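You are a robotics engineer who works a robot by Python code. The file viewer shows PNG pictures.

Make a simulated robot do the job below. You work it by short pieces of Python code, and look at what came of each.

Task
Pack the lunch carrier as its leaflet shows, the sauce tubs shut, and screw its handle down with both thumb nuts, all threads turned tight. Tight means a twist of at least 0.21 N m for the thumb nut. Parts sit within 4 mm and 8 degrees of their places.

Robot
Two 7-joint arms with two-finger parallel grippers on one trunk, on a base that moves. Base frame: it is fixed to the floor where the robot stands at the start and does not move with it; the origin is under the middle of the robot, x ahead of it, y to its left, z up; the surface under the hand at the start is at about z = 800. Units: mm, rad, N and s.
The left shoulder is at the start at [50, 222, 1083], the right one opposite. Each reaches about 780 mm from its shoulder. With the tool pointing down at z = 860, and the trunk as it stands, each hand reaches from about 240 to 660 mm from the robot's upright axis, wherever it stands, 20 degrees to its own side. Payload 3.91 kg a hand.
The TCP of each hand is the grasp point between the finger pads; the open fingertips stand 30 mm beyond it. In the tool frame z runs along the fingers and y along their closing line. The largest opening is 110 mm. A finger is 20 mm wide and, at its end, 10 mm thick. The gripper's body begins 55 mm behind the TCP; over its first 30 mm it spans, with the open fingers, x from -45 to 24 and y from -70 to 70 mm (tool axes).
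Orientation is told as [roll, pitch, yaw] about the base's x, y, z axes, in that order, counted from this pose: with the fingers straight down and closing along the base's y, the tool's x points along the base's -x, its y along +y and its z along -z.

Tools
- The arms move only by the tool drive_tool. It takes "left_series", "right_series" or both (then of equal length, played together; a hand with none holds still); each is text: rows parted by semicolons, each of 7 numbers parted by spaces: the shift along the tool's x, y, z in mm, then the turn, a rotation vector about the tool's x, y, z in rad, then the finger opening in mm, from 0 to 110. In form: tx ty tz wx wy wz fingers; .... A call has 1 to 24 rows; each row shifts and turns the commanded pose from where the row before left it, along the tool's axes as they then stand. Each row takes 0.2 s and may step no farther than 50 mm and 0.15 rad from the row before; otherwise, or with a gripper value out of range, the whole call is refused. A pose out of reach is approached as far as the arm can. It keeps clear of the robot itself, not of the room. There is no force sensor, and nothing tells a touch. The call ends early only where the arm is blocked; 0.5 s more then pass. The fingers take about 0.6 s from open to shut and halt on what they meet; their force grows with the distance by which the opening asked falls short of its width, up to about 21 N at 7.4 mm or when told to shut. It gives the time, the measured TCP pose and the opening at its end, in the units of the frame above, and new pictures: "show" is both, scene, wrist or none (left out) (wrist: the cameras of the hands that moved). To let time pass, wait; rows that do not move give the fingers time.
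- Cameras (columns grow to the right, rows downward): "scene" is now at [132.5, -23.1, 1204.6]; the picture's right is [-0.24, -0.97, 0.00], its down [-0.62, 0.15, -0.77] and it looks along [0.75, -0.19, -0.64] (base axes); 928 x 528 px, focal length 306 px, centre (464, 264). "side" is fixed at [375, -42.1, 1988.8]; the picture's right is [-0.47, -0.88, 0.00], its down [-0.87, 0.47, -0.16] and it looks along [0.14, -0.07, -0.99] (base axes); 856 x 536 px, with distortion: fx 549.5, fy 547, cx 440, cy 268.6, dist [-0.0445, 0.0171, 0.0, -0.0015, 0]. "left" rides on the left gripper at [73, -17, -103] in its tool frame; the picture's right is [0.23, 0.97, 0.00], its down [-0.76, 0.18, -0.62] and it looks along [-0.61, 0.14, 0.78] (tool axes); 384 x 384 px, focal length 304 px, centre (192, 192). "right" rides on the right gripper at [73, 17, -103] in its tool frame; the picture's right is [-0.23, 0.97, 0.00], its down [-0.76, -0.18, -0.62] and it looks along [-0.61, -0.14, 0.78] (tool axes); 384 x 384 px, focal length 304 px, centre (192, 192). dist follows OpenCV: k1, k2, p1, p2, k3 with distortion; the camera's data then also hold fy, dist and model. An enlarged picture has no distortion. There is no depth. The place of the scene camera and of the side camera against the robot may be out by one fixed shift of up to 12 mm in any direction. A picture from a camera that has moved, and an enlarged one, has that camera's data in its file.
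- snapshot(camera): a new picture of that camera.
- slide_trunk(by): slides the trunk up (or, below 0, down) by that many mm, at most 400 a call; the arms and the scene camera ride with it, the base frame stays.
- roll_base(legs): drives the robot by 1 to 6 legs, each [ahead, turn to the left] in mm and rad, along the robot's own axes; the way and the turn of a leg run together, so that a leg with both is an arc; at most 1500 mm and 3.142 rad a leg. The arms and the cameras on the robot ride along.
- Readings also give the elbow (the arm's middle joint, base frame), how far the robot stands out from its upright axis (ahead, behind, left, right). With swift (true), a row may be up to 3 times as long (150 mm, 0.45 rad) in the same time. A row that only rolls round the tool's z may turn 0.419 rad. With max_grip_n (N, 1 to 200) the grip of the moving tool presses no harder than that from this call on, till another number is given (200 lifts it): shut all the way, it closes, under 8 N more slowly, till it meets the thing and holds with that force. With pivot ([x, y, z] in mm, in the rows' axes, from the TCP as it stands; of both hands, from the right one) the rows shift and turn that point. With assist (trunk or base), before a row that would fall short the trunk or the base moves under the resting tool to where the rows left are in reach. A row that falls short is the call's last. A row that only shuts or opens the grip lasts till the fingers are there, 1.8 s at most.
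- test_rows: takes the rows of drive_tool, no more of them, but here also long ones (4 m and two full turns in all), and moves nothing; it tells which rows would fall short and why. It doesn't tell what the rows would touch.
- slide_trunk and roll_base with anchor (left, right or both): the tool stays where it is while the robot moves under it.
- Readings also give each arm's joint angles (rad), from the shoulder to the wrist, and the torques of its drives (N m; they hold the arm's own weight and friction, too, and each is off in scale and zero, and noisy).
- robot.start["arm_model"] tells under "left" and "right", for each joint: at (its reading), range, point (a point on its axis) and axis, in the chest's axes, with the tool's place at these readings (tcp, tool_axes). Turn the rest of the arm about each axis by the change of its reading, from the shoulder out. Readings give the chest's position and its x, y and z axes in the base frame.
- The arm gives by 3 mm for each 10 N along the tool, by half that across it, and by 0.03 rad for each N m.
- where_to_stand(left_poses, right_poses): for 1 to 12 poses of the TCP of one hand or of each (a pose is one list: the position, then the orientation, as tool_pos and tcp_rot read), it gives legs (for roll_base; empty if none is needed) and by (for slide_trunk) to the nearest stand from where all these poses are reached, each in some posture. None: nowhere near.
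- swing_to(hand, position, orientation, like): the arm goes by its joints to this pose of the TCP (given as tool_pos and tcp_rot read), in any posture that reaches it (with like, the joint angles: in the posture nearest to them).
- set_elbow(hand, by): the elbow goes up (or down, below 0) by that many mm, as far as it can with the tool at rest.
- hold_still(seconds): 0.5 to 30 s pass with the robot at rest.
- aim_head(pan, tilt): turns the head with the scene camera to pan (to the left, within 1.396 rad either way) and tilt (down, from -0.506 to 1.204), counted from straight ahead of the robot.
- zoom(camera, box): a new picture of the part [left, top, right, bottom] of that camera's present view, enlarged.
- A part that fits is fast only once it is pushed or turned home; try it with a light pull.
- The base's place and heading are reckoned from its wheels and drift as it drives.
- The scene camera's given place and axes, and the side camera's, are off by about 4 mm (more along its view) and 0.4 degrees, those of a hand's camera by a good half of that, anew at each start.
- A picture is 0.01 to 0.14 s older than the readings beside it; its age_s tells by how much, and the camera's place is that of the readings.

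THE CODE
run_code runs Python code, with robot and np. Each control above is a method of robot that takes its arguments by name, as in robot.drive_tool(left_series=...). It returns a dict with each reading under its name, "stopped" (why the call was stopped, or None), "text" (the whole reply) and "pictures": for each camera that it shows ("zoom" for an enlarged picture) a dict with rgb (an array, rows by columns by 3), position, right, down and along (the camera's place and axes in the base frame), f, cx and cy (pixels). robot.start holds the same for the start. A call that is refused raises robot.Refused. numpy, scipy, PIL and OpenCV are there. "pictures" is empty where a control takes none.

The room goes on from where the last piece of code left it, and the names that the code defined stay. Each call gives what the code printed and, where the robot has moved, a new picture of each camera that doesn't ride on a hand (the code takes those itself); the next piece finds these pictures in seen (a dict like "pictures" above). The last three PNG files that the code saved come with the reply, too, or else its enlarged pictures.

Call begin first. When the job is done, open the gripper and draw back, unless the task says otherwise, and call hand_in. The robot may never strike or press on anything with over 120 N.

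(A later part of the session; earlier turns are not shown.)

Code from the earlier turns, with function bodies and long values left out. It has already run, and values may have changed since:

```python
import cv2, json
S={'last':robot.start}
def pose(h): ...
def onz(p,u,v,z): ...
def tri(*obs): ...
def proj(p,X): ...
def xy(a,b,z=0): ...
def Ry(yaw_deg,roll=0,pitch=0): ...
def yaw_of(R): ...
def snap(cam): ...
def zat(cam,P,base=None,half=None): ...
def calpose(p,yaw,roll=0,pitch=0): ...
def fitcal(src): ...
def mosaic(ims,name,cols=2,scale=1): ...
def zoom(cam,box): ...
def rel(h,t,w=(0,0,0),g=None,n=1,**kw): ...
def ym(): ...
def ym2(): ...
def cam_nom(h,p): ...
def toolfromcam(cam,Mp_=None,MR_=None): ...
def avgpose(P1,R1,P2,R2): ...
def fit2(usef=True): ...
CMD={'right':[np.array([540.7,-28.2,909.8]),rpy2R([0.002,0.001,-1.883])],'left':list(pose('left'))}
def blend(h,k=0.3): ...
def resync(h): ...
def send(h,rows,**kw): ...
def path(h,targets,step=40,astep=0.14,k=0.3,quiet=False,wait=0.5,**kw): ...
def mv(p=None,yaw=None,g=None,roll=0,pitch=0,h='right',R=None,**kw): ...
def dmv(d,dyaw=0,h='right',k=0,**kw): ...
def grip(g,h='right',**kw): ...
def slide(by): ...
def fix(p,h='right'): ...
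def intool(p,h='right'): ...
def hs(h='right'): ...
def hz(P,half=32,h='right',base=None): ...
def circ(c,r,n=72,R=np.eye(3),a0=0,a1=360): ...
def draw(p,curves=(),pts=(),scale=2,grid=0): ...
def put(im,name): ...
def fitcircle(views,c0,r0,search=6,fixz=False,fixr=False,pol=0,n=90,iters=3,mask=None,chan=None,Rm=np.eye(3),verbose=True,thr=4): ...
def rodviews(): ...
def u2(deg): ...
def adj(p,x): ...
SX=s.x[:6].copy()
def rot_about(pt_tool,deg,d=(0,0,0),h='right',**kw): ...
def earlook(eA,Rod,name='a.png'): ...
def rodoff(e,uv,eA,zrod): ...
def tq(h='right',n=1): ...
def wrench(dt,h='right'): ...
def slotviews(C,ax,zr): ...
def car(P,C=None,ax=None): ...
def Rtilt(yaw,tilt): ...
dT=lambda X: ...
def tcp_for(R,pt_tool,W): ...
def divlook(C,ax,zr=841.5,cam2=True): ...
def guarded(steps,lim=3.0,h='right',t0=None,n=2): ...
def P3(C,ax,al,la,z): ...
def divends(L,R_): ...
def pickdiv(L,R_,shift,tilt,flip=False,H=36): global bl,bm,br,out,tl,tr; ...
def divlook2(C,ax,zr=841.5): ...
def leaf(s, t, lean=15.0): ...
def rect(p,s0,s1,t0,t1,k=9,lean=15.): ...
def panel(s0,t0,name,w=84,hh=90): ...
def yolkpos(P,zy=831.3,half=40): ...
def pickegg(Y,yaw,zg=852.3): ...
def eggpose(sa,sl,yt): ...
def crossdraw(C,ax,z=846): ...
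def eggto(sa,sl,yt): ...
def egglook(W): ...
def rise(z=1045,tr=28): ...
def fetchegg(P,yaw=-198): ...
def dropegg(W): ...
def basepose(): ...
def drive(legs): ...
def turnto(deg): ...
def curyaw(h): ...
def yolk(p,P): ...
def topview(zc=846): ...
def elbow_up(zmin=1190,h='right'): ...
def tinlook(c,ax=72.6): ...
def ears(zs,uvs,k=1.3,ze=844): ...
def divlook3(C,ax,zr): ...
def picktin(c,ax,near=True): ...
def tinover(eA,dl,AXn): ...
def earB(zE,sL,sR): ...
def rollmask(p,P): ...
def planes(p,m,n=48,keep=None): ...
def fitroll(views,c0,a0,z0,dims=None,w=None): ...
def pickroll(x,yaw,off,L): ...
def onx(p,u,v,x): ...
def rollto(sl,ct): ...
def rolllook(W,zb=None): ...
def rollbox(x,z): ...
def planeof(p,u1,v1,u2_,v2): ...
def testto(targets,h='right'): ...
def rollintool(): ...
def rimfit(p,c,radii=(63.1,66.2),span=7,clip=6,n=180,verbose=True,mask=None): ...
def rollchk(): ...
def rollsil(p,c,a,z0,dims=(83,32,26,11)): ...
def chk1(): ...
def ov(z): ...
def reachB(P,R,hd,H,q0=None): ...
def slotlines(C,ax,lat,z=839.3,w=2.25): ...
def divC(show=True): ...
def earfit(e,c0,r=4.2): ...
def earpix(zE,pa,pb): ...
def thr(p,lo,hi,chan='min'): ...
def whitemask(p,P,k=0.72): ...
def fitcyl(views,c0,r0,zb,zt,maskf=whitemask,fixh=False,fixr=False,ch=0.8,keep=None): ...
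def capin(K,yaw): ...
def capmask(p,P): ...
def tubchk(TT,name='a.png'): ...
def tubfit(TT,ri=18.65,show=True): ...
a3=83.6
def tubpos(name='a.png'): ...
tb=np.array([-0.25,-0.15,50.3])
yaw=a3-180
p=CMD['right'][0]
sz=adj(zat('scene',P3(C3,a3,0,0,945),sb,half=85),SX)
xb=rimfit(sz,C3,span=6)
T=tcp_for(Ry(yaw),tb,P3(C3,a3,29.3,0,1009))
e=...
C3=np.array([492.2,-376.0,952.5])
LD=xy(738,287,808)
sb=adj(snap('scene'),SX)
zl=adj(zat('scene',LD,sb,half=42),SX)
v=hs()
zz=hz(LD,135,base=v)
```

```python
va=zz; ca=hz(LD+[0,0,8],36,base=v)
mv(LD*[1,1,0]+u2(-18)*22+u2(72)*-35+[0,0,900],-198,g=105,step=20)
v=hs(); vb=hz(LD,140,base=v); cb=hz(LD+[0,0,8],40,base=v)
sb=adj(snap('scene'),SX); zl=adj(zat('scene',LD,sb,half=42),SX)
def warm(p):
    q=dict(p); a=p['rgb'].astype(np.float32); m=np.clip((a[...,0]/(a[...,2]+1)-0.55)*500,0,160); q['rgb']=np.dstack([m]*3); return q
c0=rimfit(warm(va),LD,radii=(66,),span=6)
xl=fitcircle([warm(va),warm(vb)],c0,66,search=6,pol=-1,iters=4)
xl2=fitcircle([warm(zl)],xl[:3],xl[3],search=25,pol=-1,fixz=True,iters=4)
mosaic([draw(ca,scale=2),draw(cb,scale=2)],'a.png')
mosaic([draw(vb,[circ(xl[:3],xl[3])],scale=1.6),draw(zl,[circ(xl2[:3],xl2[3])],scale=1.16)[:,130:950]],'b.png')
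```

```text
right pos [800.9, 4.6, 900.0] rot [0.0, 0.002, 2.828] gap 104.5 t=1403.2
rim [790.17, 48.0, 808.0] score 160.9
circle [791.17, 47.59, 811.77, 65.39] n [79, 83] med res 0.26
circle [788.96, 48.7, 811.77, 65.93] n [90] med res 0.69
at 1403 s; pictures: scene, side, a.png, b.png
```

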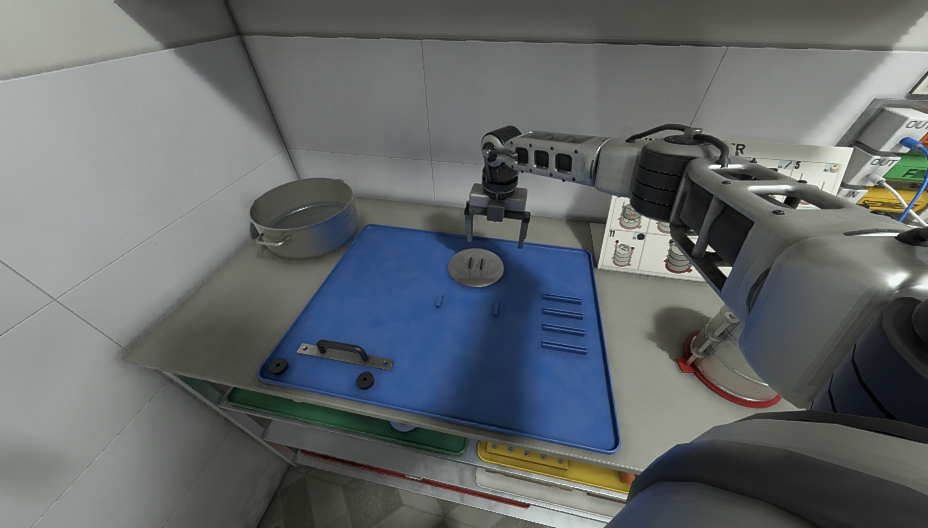

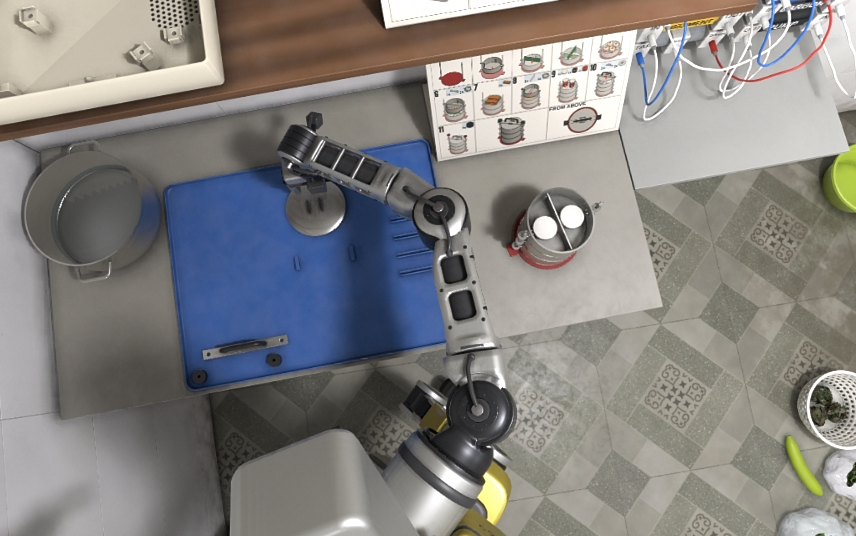

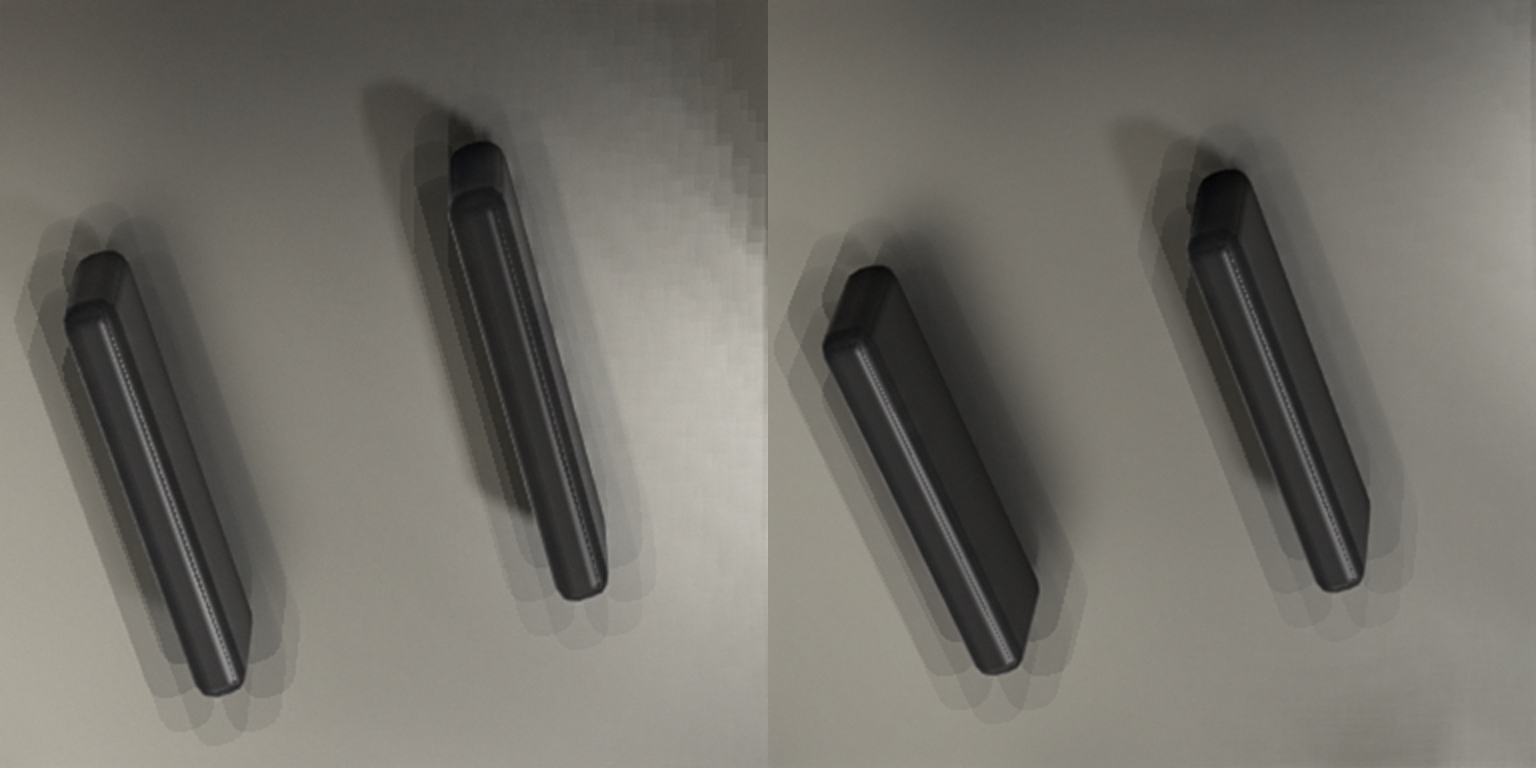

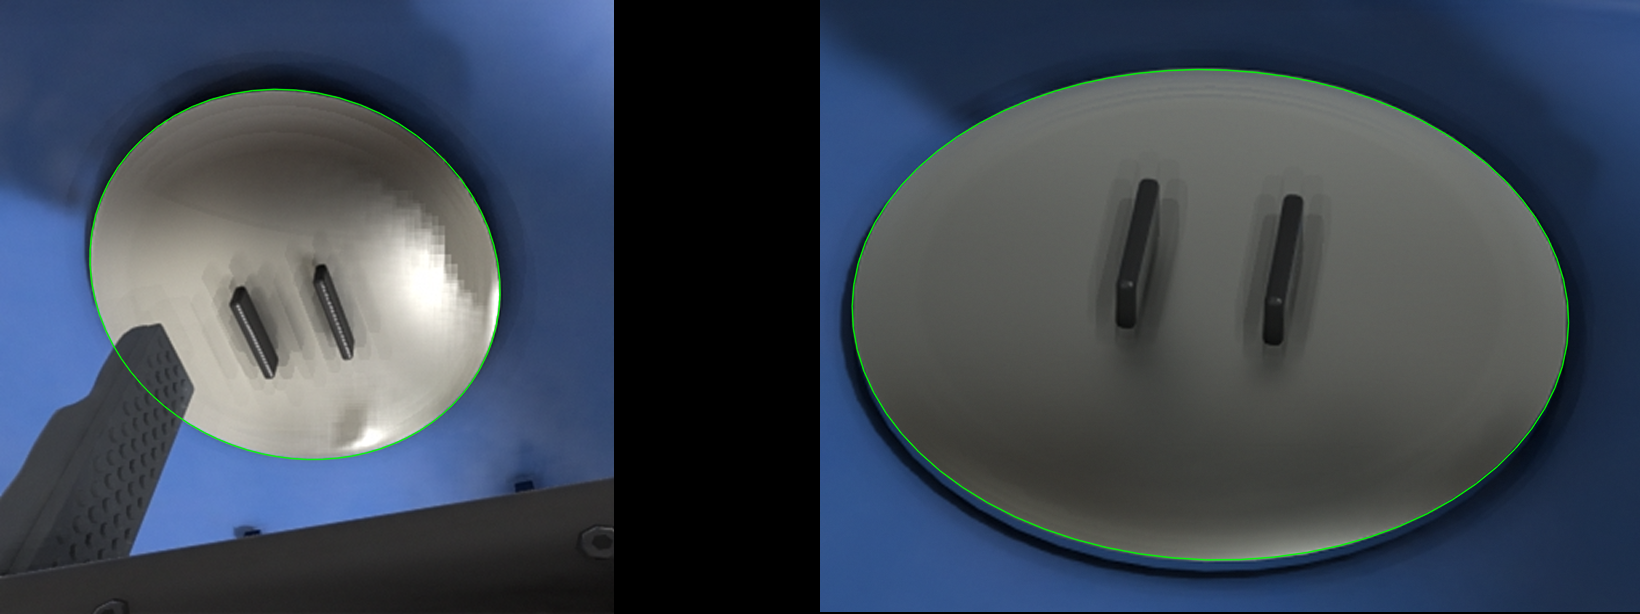

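```python
pa=[(88,315),(221,688),(477,201),(582,593)]; pb=[(77,343),(232,668),(446,244),(574,585)]; ps=[(1149,183),(1127,286),(1293,198),(1275,302)]
f=lambda p:((p[0]-820+130)/1.16,p[1]/1.16)
X=[]
for a_,b_,s_ in zip(pa,pb,ps):
    X2,r2=tri((ca,a_[0]/2,a_[1]/2),(cb,b_[0]/2,b_[1]/2)); X3,r3=tri((ca,a_[0]/2,a_[1]/2),(cb,b_[0]/2,b_[1]/2),(zl,*f(s_))); print(X2,r2,X3,r3); X.append(X3)
X=np.array(X); zt=X[:,2].mean()
Y=np.array([onz(ca,a_[0]/2,a_[1]/2,zt) for a_ in pa]); dv=Y[0]-Y[1]+Y[2]-Y[3]; aL=np.degrees(np.arctan2(dv[1],dv[0])); print(zt,aL,Y.mean(0),np.linalg.norm(dv)/2,np.linalg.norm(Y[0]+Y[1]-Y[2]-Y[3])/2)
# foot of the near ends
for top,foot in (((1127,286),(1126,326)),((1275,302),(1273,343))):
    T_=onz(zl,*f(top),zt); zz_=[z_ for z_ in np.arange(805,zt,0.1) if proj(zl,[T_[0],T_[1],z_])[0][1]<=f(foot)[1]][0]; print('foot z',zz_)
for zr in (808,809,810,811,812):
    print(zr,fitcircle([warm(va)],[791,47.6,zr],66,search=6,pol=-1,fixz=True,verbose=False),fitcircle([warm(vb)],[791,47.6,zr],66,search=6,pol=-1,fixz=True,verbose=False),fitcircle([warm(zl)],[790,48,zr],66,search=25,pol=-1,fixz=True,verbose=False,iters=4))
```

```text
[807.9  57.1 825.8] [0.1, 0.1] [807.5  57.7 824.5] [0.3, 0.0, 0.3]
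[781.   64.3 826.2] [0.0, 0.0] [780.3  65.1 824.4] [0.2, 0.2, 0.0]
[800.8  31.3 825.4] [0.0, 0.0] [800.6  31.7 824.6] [0.2, 0.2, 0.4]
[773.6  38.9 825.3] [0.0, 0.0] [773.3  39.1 824.6] [0.1, 0.1, 0.0]
824.5419903501293 -15.476885754372521 [790.4  48.2 824.5] 28.19930463774988 26.7842557738164
foot z 814.6000000000022
foot z 814.4000000000021
808 [789.9  48.5 808.   66.4] [789.8  49.2 808.   66.7] [793.   48.1 808.   66.4]
809 [790.2  48.3 809.   66.1] [790.2  48.8 809.   66.4] [791.9  48.3 809.   66.3]
810 [790.5  48.  810.   65.8] [790.5  48.3 810.   66. ] [790.9  48.4 810.   66.2]
811 [790.8  47.8 811.   65.6] [790.9  47.9 811.   65.7] [789.8  48.6 811.   66.1]
812 [791.1  47.6 812.   65.3] [791.3  47.5 812.   65.4] [788.8  48.7 812.   65.9]
at 1403 s; pictures: none, as the robot has not moved
```

```python
LC=np.array([790.4,48.2,810.0]); yaw=aL-180
mv([LC[0],LC[1],890],yaw,g=42,step=20,quiet=True)
def lidoff():
    v=hs(); z=hz(LC,170,base=v); x=fitcircle([warm(z)],LC,66,search=6,pol=-1,fixz=True,fixr=True,mask=lambda vi,t,uv:uv[:,1]<190)
    d=(x[:3]-v['P'])*[1,1,0]; print('off',d); return d,v
d,v=lidoff(); dmv(0.7*d+[0,0,868-v['P'][2]],step=12)
d,v=lidoff()
if np.linalg.norm(d)>0.7: dmv(0.7*d+[0,0,-3],step=12); d,v=lidoff()
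z0=(pose('right')[0][2]+v['P'][2])/2
tot,hit,t0=guarded([z0-851,2,1.2,1],lim=3.0)
if hit: slide(1.5)
v=hs(); sz=adj(zat('scene',LC+[0,0,15],half=30),SX)
mosaic([draw(v,scale=1.375),sz['rgb'][:,200:728]],'a.png'); print(yaw_of(v['R']),v['P'])
```

```text
circle [789.05, 48.48, 810.0, 66.0] n [46] med res 0.25
off [-1.5  0.9 -0. ]
right pos [789.2, 47.8, 868.2] rot [-0.001, -0.002, 2.868] gap 41.3 t=1406.8
circle [789.5, 48.81, 810.0, 66.0] n [45] med res 0.26
off [-0.5  0.5 -0. ]
right pos [790.1, 48.7, 866.8] rot [0.001, -0.002, 2.868] gap 41.3 t=1408.0
circle [790.31, 48.63, 810.0, 66.0] n [44] med res 0.5
off [ 0.2  0.3 -0. ]
  down 15.6 z 849.5 F [-0.1  0.2  0.3]
  down 17.6 z 847.7 F [ 0.1  0.3 -0.1]
  down 18.8 z 846.9 F [-0.1 -0.4  0.4]
  down 19.8 z 846.3 F [ 0.1  0.1 -0.1]
164.39156002620692 [790.4  48.9 846.2]
at 1416 s; pictures: scene, side, a.png
```

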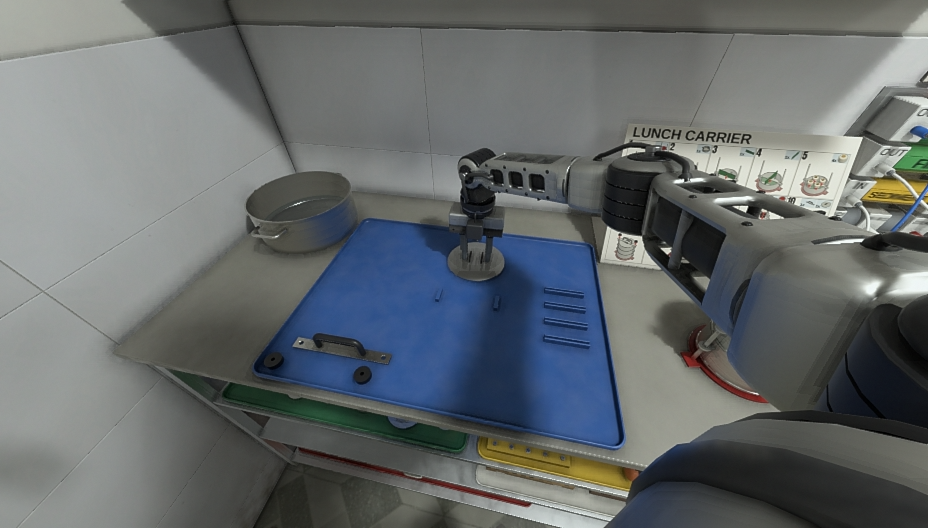

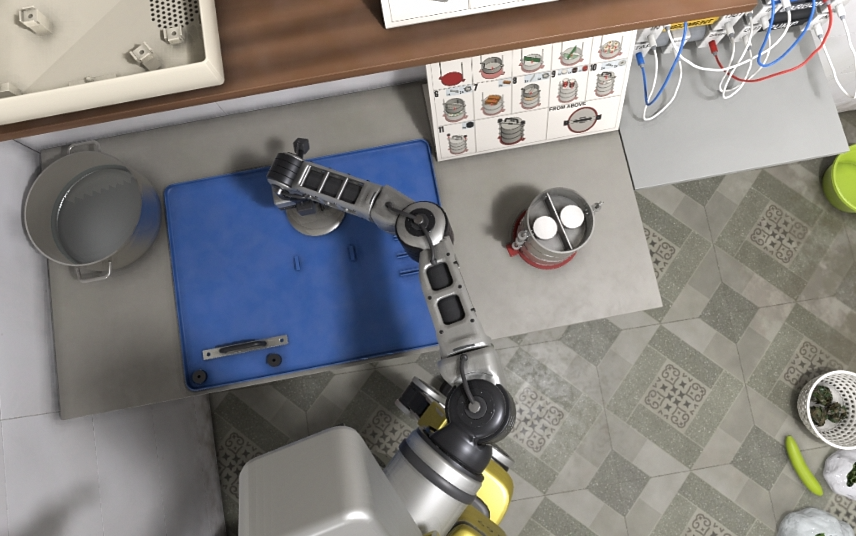

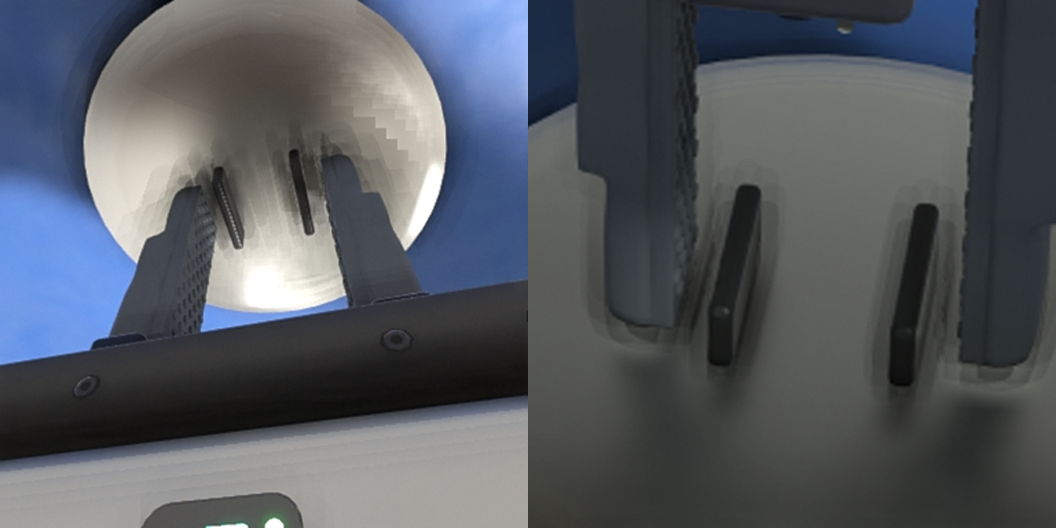

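```python
grip(34,max_grip_n=200); grip(0)
v=hs(); zg=(v['P'][2]+846.3)/2; lz=zg-810.0; print(v['P'],lz)
slide(30)
v=hs(); vt=intool(v); x=fitcircle([warm(vt)],[0,0,lz],66,search=6,pol=-1,fixz=True,mask=lambda vi,t,uv:uv[:,1]<170)
sz=adj(zat('scene',v['P']-[0,0,35],half=40),SX)
lc=x[:3].copy()
mosaic([draw(vt,[circ(lc,x[3])],scale=1.6),draw(sz,[v['P']+circ(lc,66)@v['R'].T],scale=1.16)[:,100:980]],'a.png')
```

```text
gap 33.2
gap 30.3
[790.4  48.9 846.1] 36.21625440722198
circle [-0.5, 0.03, 36.22, 66.29] n [41] med res 0.24
at 1420 s; pictures: scene, side, a.png
```

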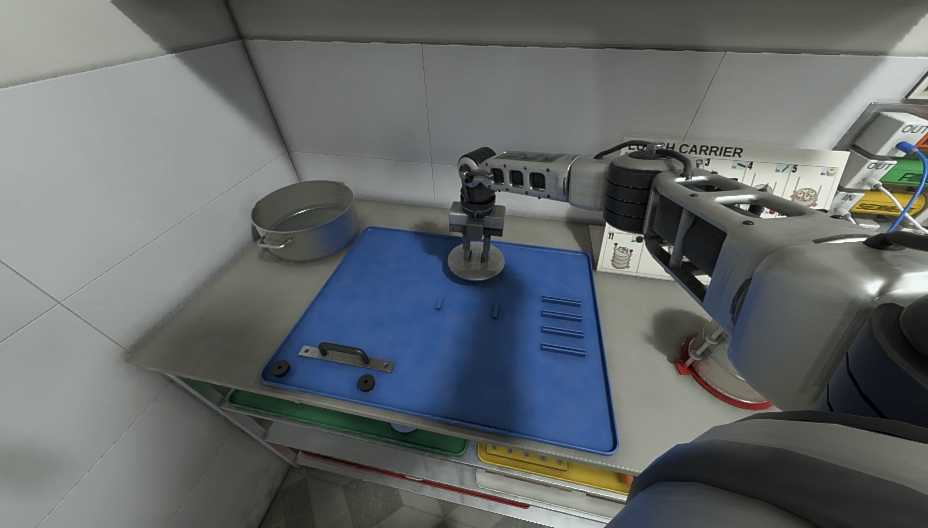

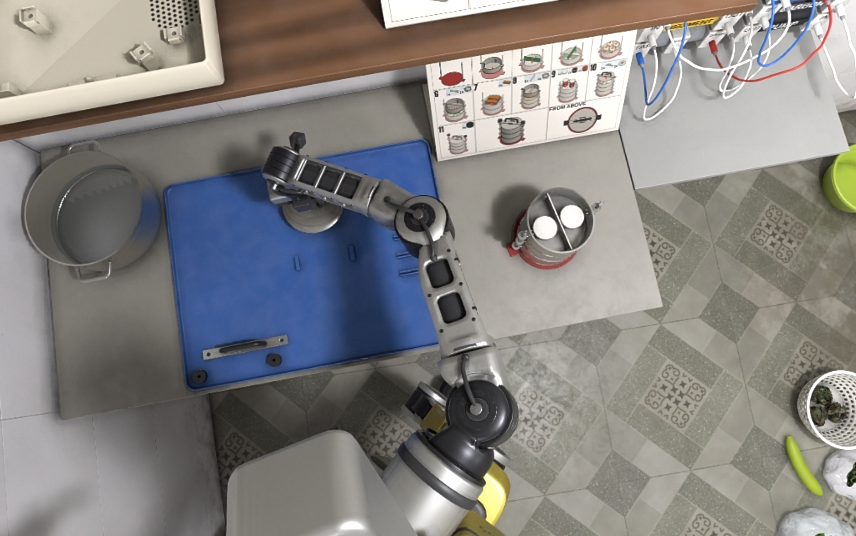

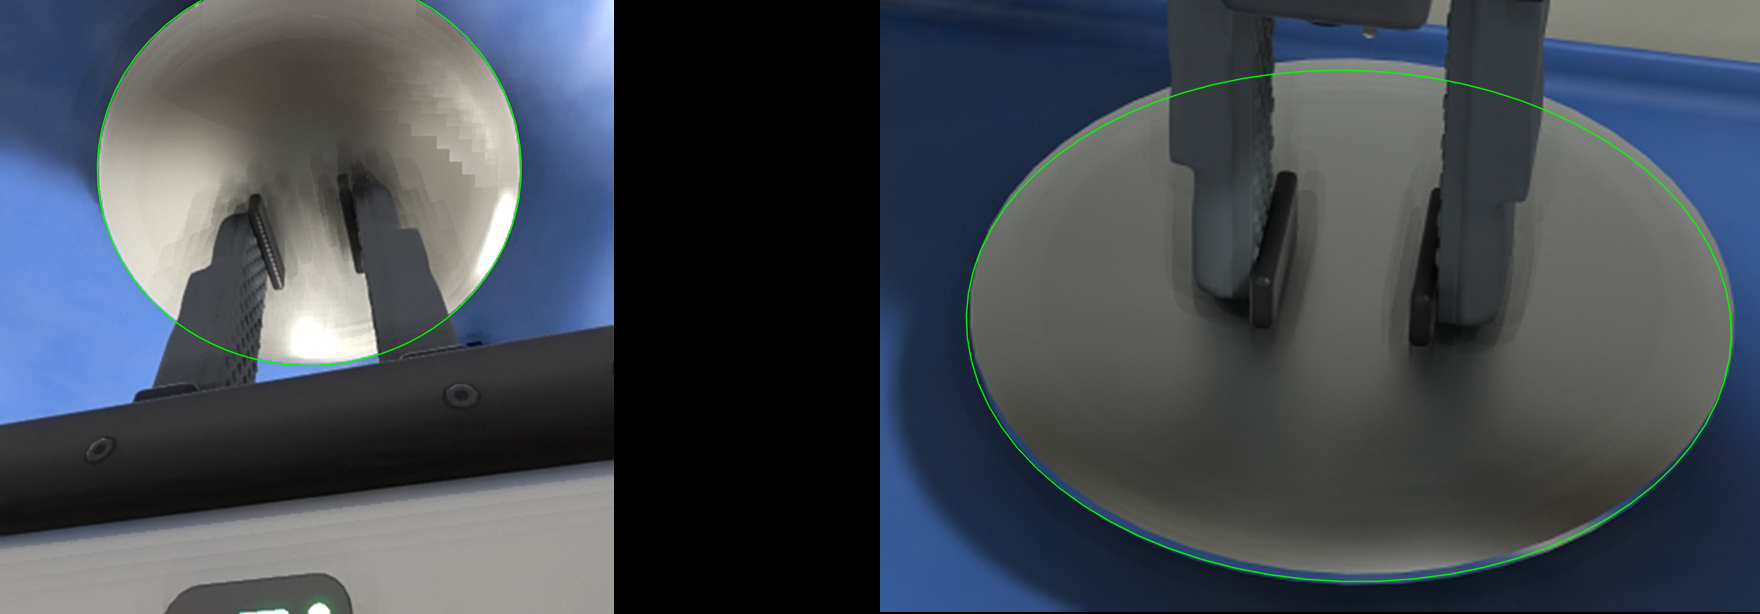

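```python
p=CMD['right'][0]; mv([p[0]-10,p[1],950],step=20,quiet=True)
mv([690,90,1010],-130,step=25,astep=0.12,quiet=True)
mv([600,130,1060],a3-180+26,step=25,astep=0.12,quiet=True); elbow_up()
turnto(0); resync('right')
sb=adj(snap('scene'),SX); sz=adj(zat('scene',P3(C3,a3,0,0,945),sb,half=85),SX); xb=rimfit(sz,C3,span=6)
RL=P3(xb,a3,78.5,0,978.2); RR=P3(xb,a3,-81,0,978.2)
qa=adj(zat('scene',RL,sb,half=20),SX); qb=adj(zat('scene',RR,sb,half=20),SX)
mosaic([draw(sz,[circ(xb,66.2)],[RL,RR],scale=1)[:,200:728],draw(qa,pts=[RL],scale=1)[:,200:728],draw(qb,pts=[RR],scale=1)[:,200:728]],'a.png',3)
```

```text
base [131.7 118.2   0. ] -0.46 right pos [557.6, -74.3, 1058.6] rot [0.001, 0.002, -1.679] gap 30.3 t=1429.8 [399.1, -311.4, 1209.5]
rim [491.9, -375.2, 952.5] score 269.6
at 1430 s; pictures: scene, side, a.png
```

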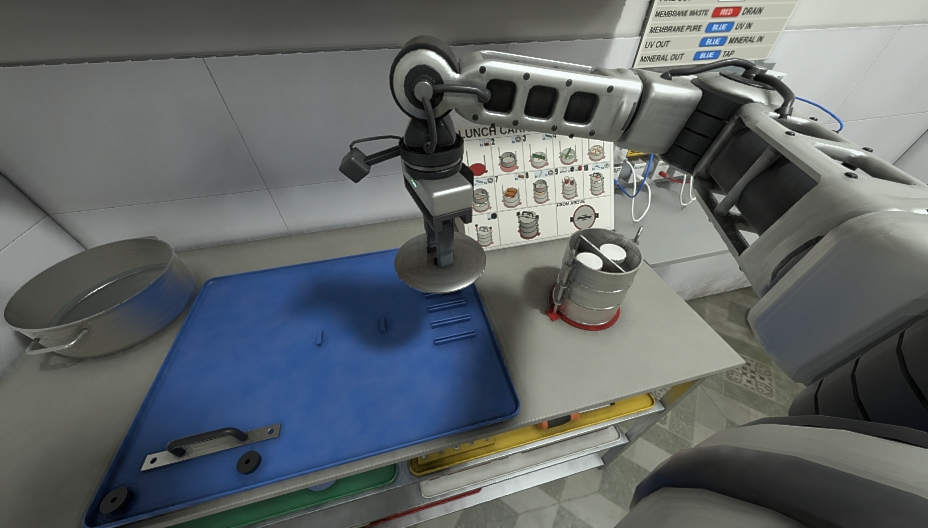

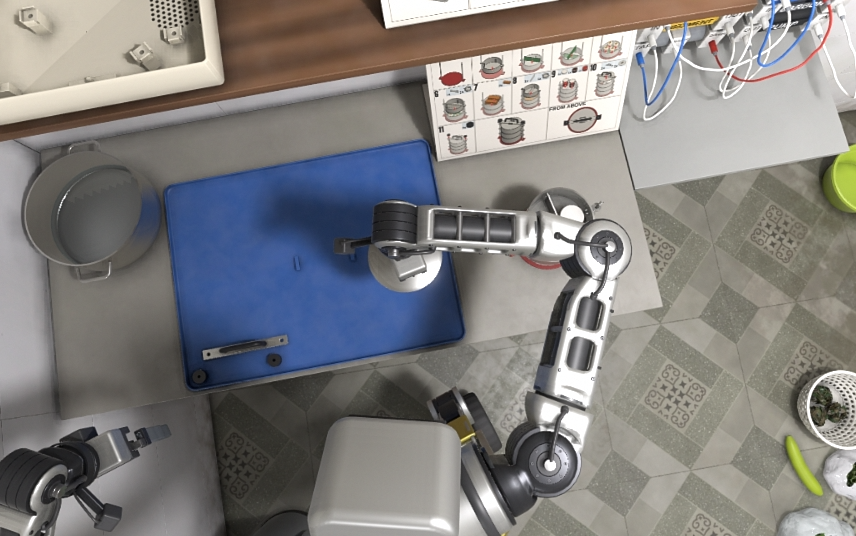

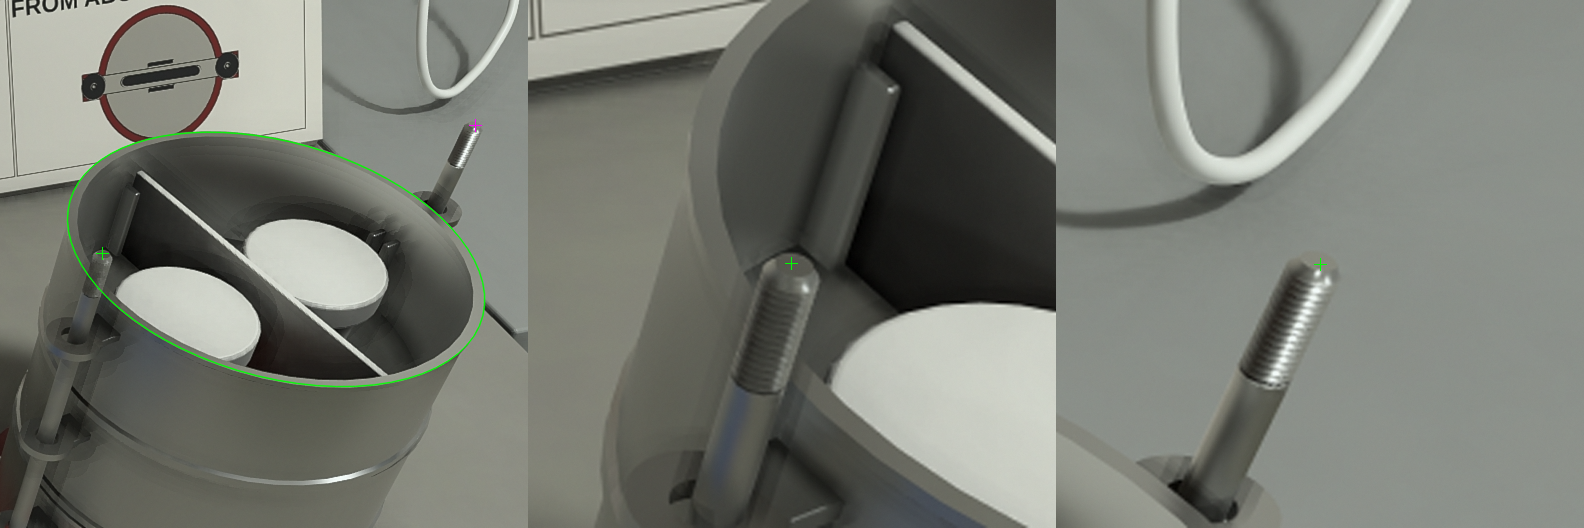

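```python
sL=onz(qa,795-528+200,265,978.2); sR=onz(qb,1316-1056+200,263,978.2); print(sL,sR,np.linalg.norm(sL-sR),np.degrees(np.arctan2(*(sL-sR)[1::-1])),car((sL+sR)/2,xb,a3))
C3=xb+[0.7,0.0,0]; yaw=a3-180
T=tcp_for(Ry(yaw),lc,[C3[0],C3[1],1024])
mv(T+30*u2(a3),yaw,step=25)
v=hs(); put(draw(v,[circ(C3,66.2)],[RL],scale=2.2),'a.png')
```

```text
[ 500.3 -297.3  978.2] [ 483.3 -455.5  978.2] 159.0677259726747 83.85202477249135 [ -1.2   0.  978.2]
right pos [498.0, -342.0, 1061.9] rot [-0.004, -0.004, -1.687] gap 30.3 t=1434.3
at 1434 s; pictures: scene, side, a.png
```

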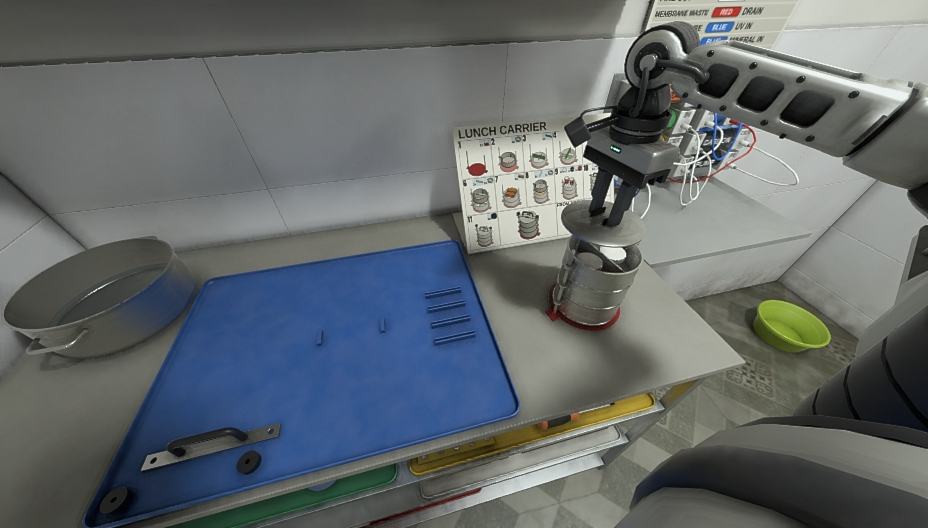

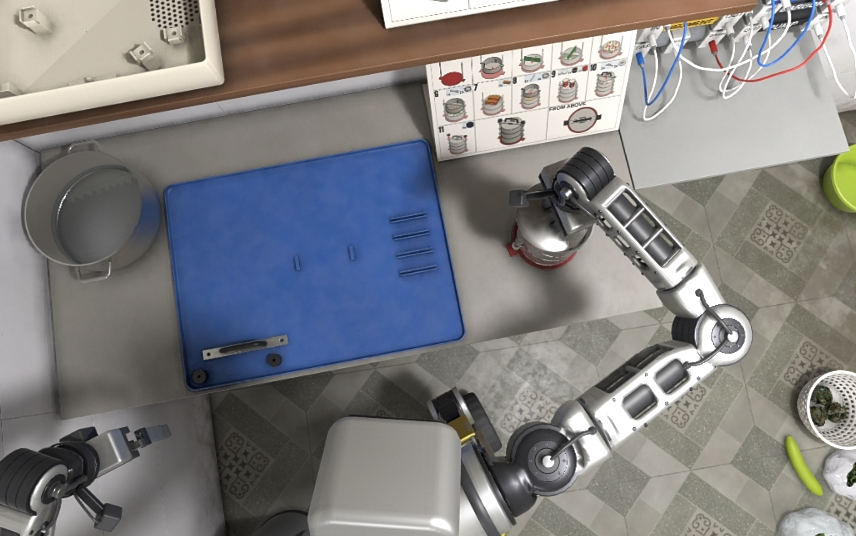

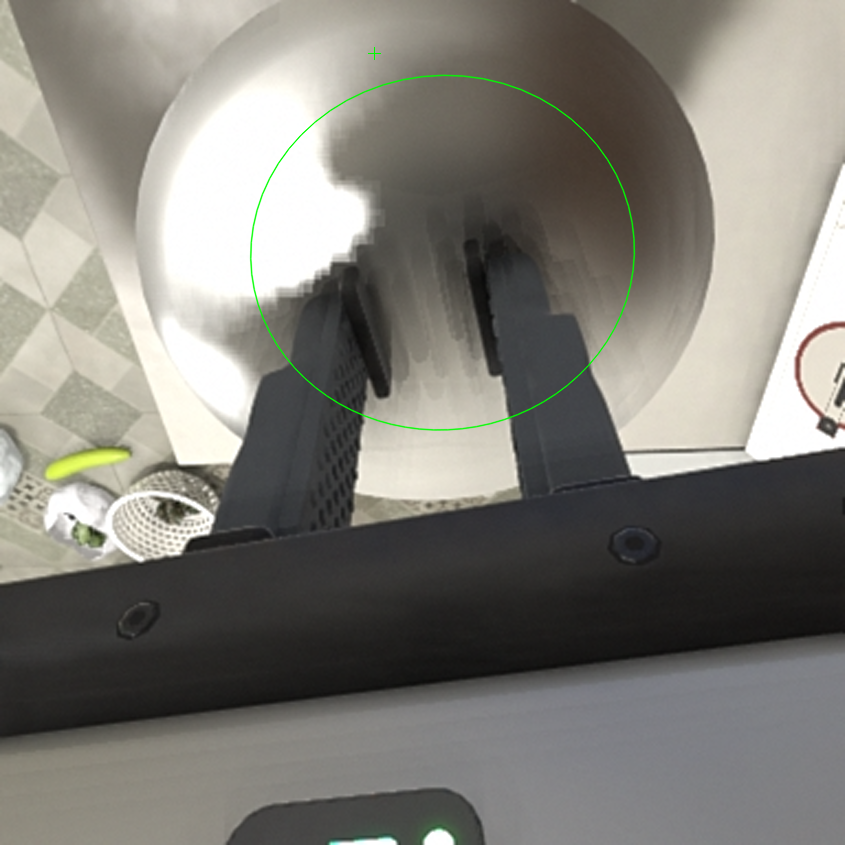

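```python
resync('right')
mv(T-75*u2(a3-90)+25*u2(a3),yaw,step=25)
v=hs(); hull=cv2.convexHull(proj(intool(v),circ(lc,68)).astype(np.float32))
mk=lambda uv:np.array([cv2.pointPolygonTest(hull,(float(a),float(b)),True)<-2 and b<230 for a,b in uv])
Ch=rimfit(v,C3,span=3,mask=mk); im1=draw(v,[circ(Ch,66.2),circ(Ch,63.1)],scale=1.6)
C3=(Ch+C3)/2
T=tcp_for(Ry(yaw),lc,[C3[0],C3[1],1024]); mv(T,yaw,step=25,quiet=True); mv(T-[0,0,50],yaw,step=12)
def lidchk():
    v=hs(); W=v['P']+v['R']@lc
    sb=adj(snap('scene'),SX); sz=adj(zat('scene',P3(C3,a3,0,0,960),sb,half=70),SX)
    xl=fitcircle([sz],W,66.2,search=7,fixz=True,fixr=True,iters=4)
    print('lid by hand',car(W,C3,a3),'lid by scene',car(xl[:3],xb,a3))
    return draw(sz,[circ(xl[:3],66.2),circ(xb,66.2)],scale=1.3),car(W,C3,a3),car(xl[:3],xb,a3)
im2,e1,e2=lidchk(); put(im1,'a.png'); put(im2,'b.png')
```

```text
right pos [418.9, -343.1, 1057.8] rot [0.0, 0.001, -1.678] gap 30.3 t=1436.6
rim [491.9, -374.4, 952.5] score 47.3
right pos [492.8, -374.1, 1010.2] rot [0.0, 0.001, -1.676] gap 30.3 t=1440.1
circle [491.63, -374.72, 973.78, 66.2] n [64] med res 0.47
lid by hand [ -0.    0.9 973.8] lid by scene [  0.5  -0.3 973.8]
at 1440 s; pictures: scene, side, a.png, b.png
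```

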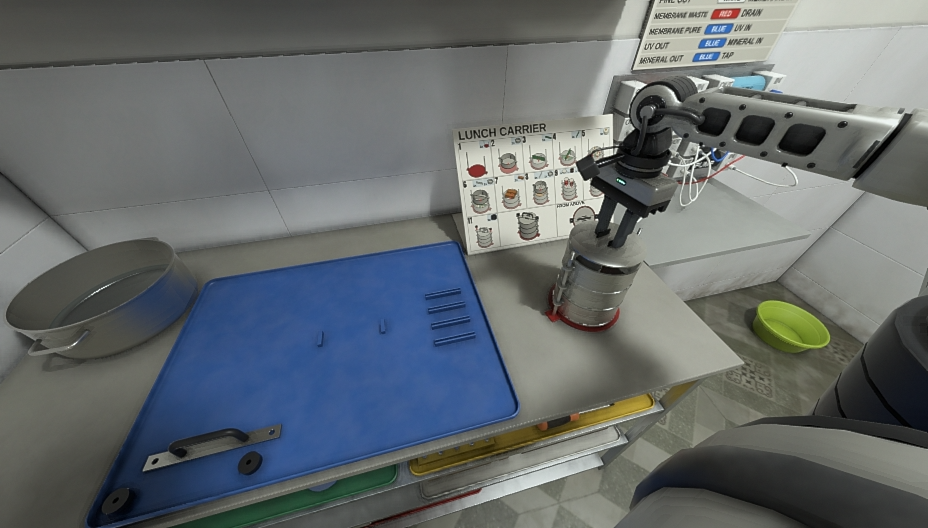

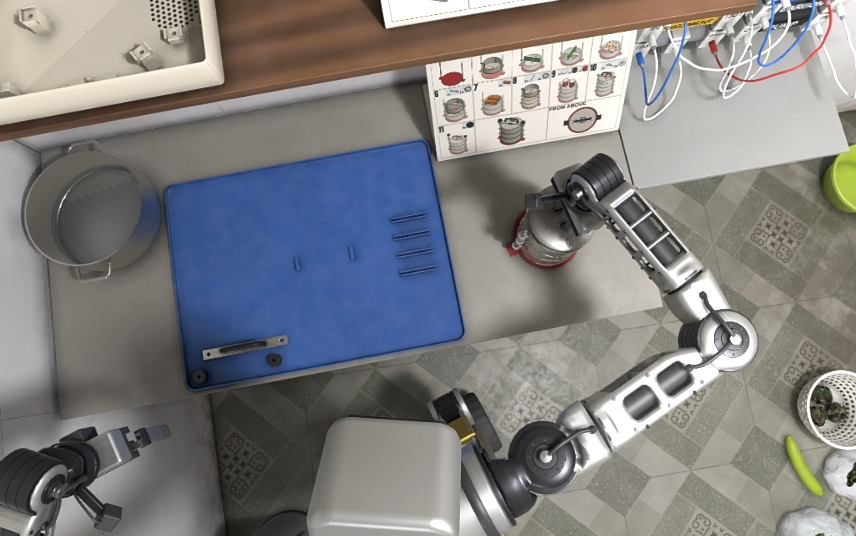

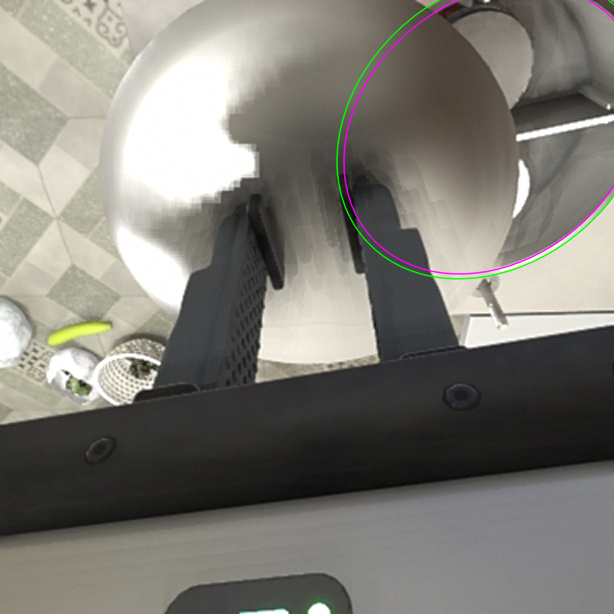

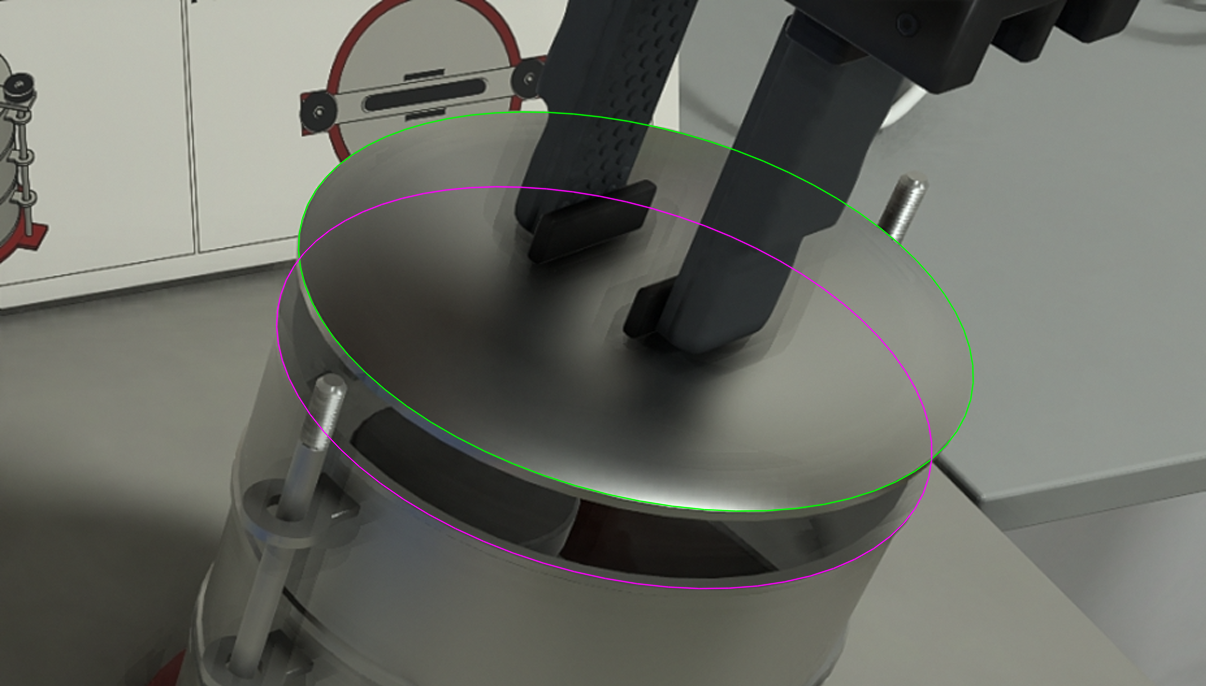

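```python
tot,hit,t0=guarded([10,2.5,1.5,1.5,1.5,1,1,1,1,1],lim=4.0)
v=hs(); print(v['P']+v['R']@lc, yaw_of(v['R']))
sb=adj(snap('scene'),SX); sz=adj(zat('scene',P3(C3,a3,0,0,955),sb,half=70),SX); put(draw(sz,scale=1.4),'a.png')
```

```text
down 10.0 z 998.8 F [-0. -0. -0.]
  down 12.5 z 995.7 F [ 0.7  0.3 -0.4]
  down 14.0 z 997.2 F [ 0.1  0.2 -0.5]
  down 15.5 z 994.1 F [-0.5  0.2  0.6]
  down 17.0 z 993.4 F [ 0.1  0.3 -0.3]
  down 18.0 z 992.2 F [ 0.  -0.3  0.2]
  down 19.0 z 992.0 F [0.4 0.2 2.9]
  down 20.0 z 992.0 F [ 0.3 -0.4  5. ]
[ 492.4 -376.   955.6] -96.0791655712289
at 1455 s; pictures: scene, side, a.png
```

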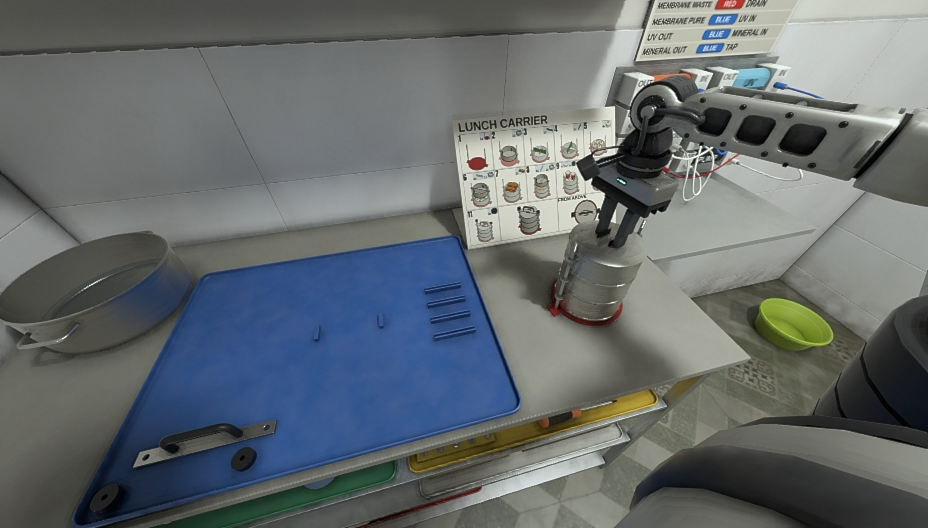

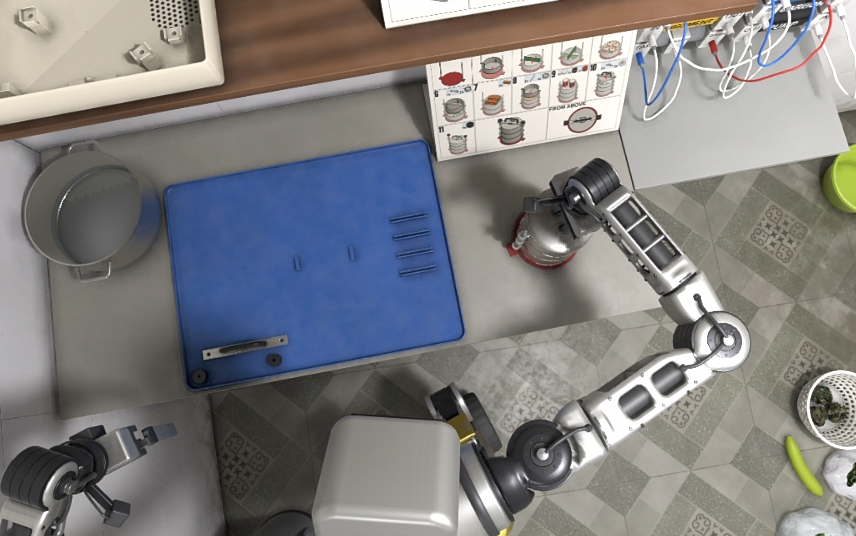

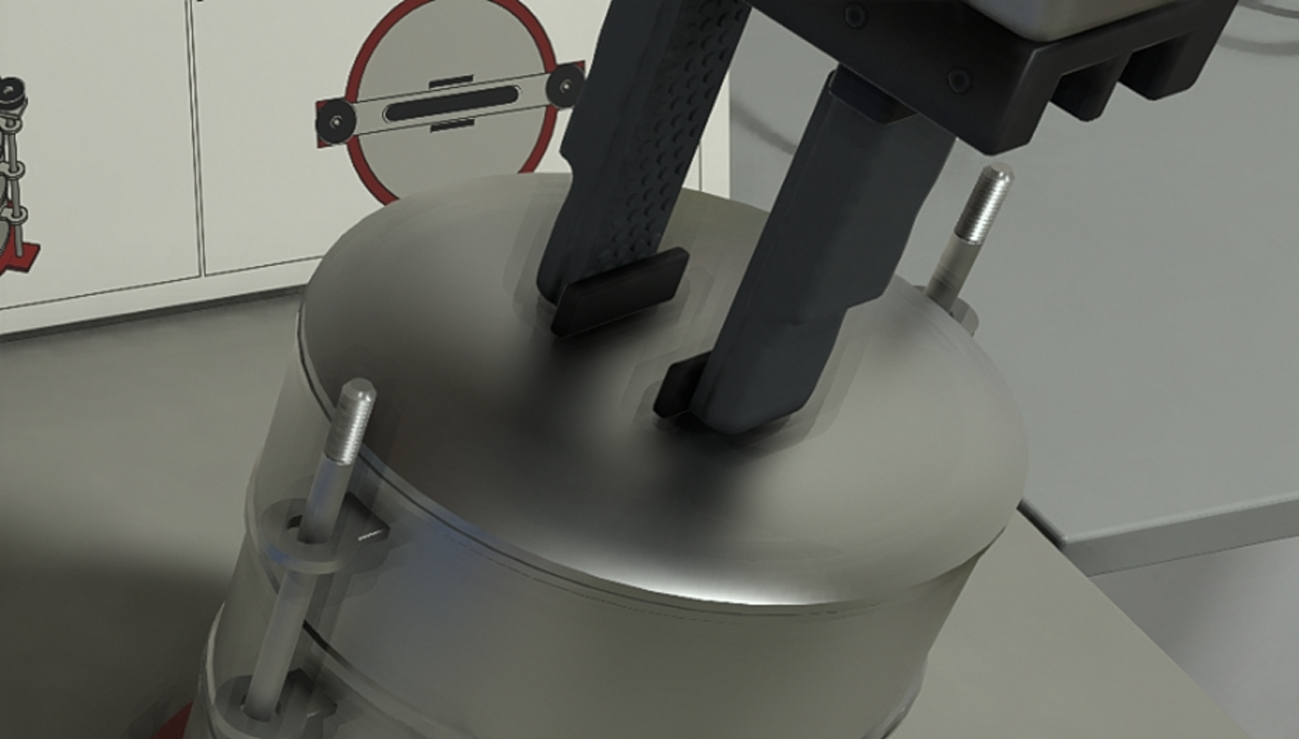

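```python
tot2,hit,t0=guarded([1,1],lim=10.0,t0=t0)
slide(tot2+1.5); grip(44); slide(20)
rise(1060,8)
mv(P3(C3,a3,32,-17,1075),yaw,g=100,step=20)
v=hs()
za_=hz(sL+[0.7,0,0],32,base=v); zb_=hz(sR+[0.7,0,0],32,base=v); zc_=hz(P3(C3,a3,0,0,970),36,base=v)
mosaic([draw(z,pts=[sL+[0.7,0,0],sR+[0.7,0,0]],scale=1.5) for z in (za_,zb_,zc_)],'a.png',3)
```

```text
down 1.0 z 992.0 F [0.2 0.2 5.8]
  down 2.0 z 992.0 F [ 0.3 -0.2  7. ]
gap 44.4
right pos [481.3, -340.6, 1072.7] rot [0.001, 0.0, -1.683] gap 100.4 t=1465.6
at 1466 s; pictures: scene, side, a.png
```

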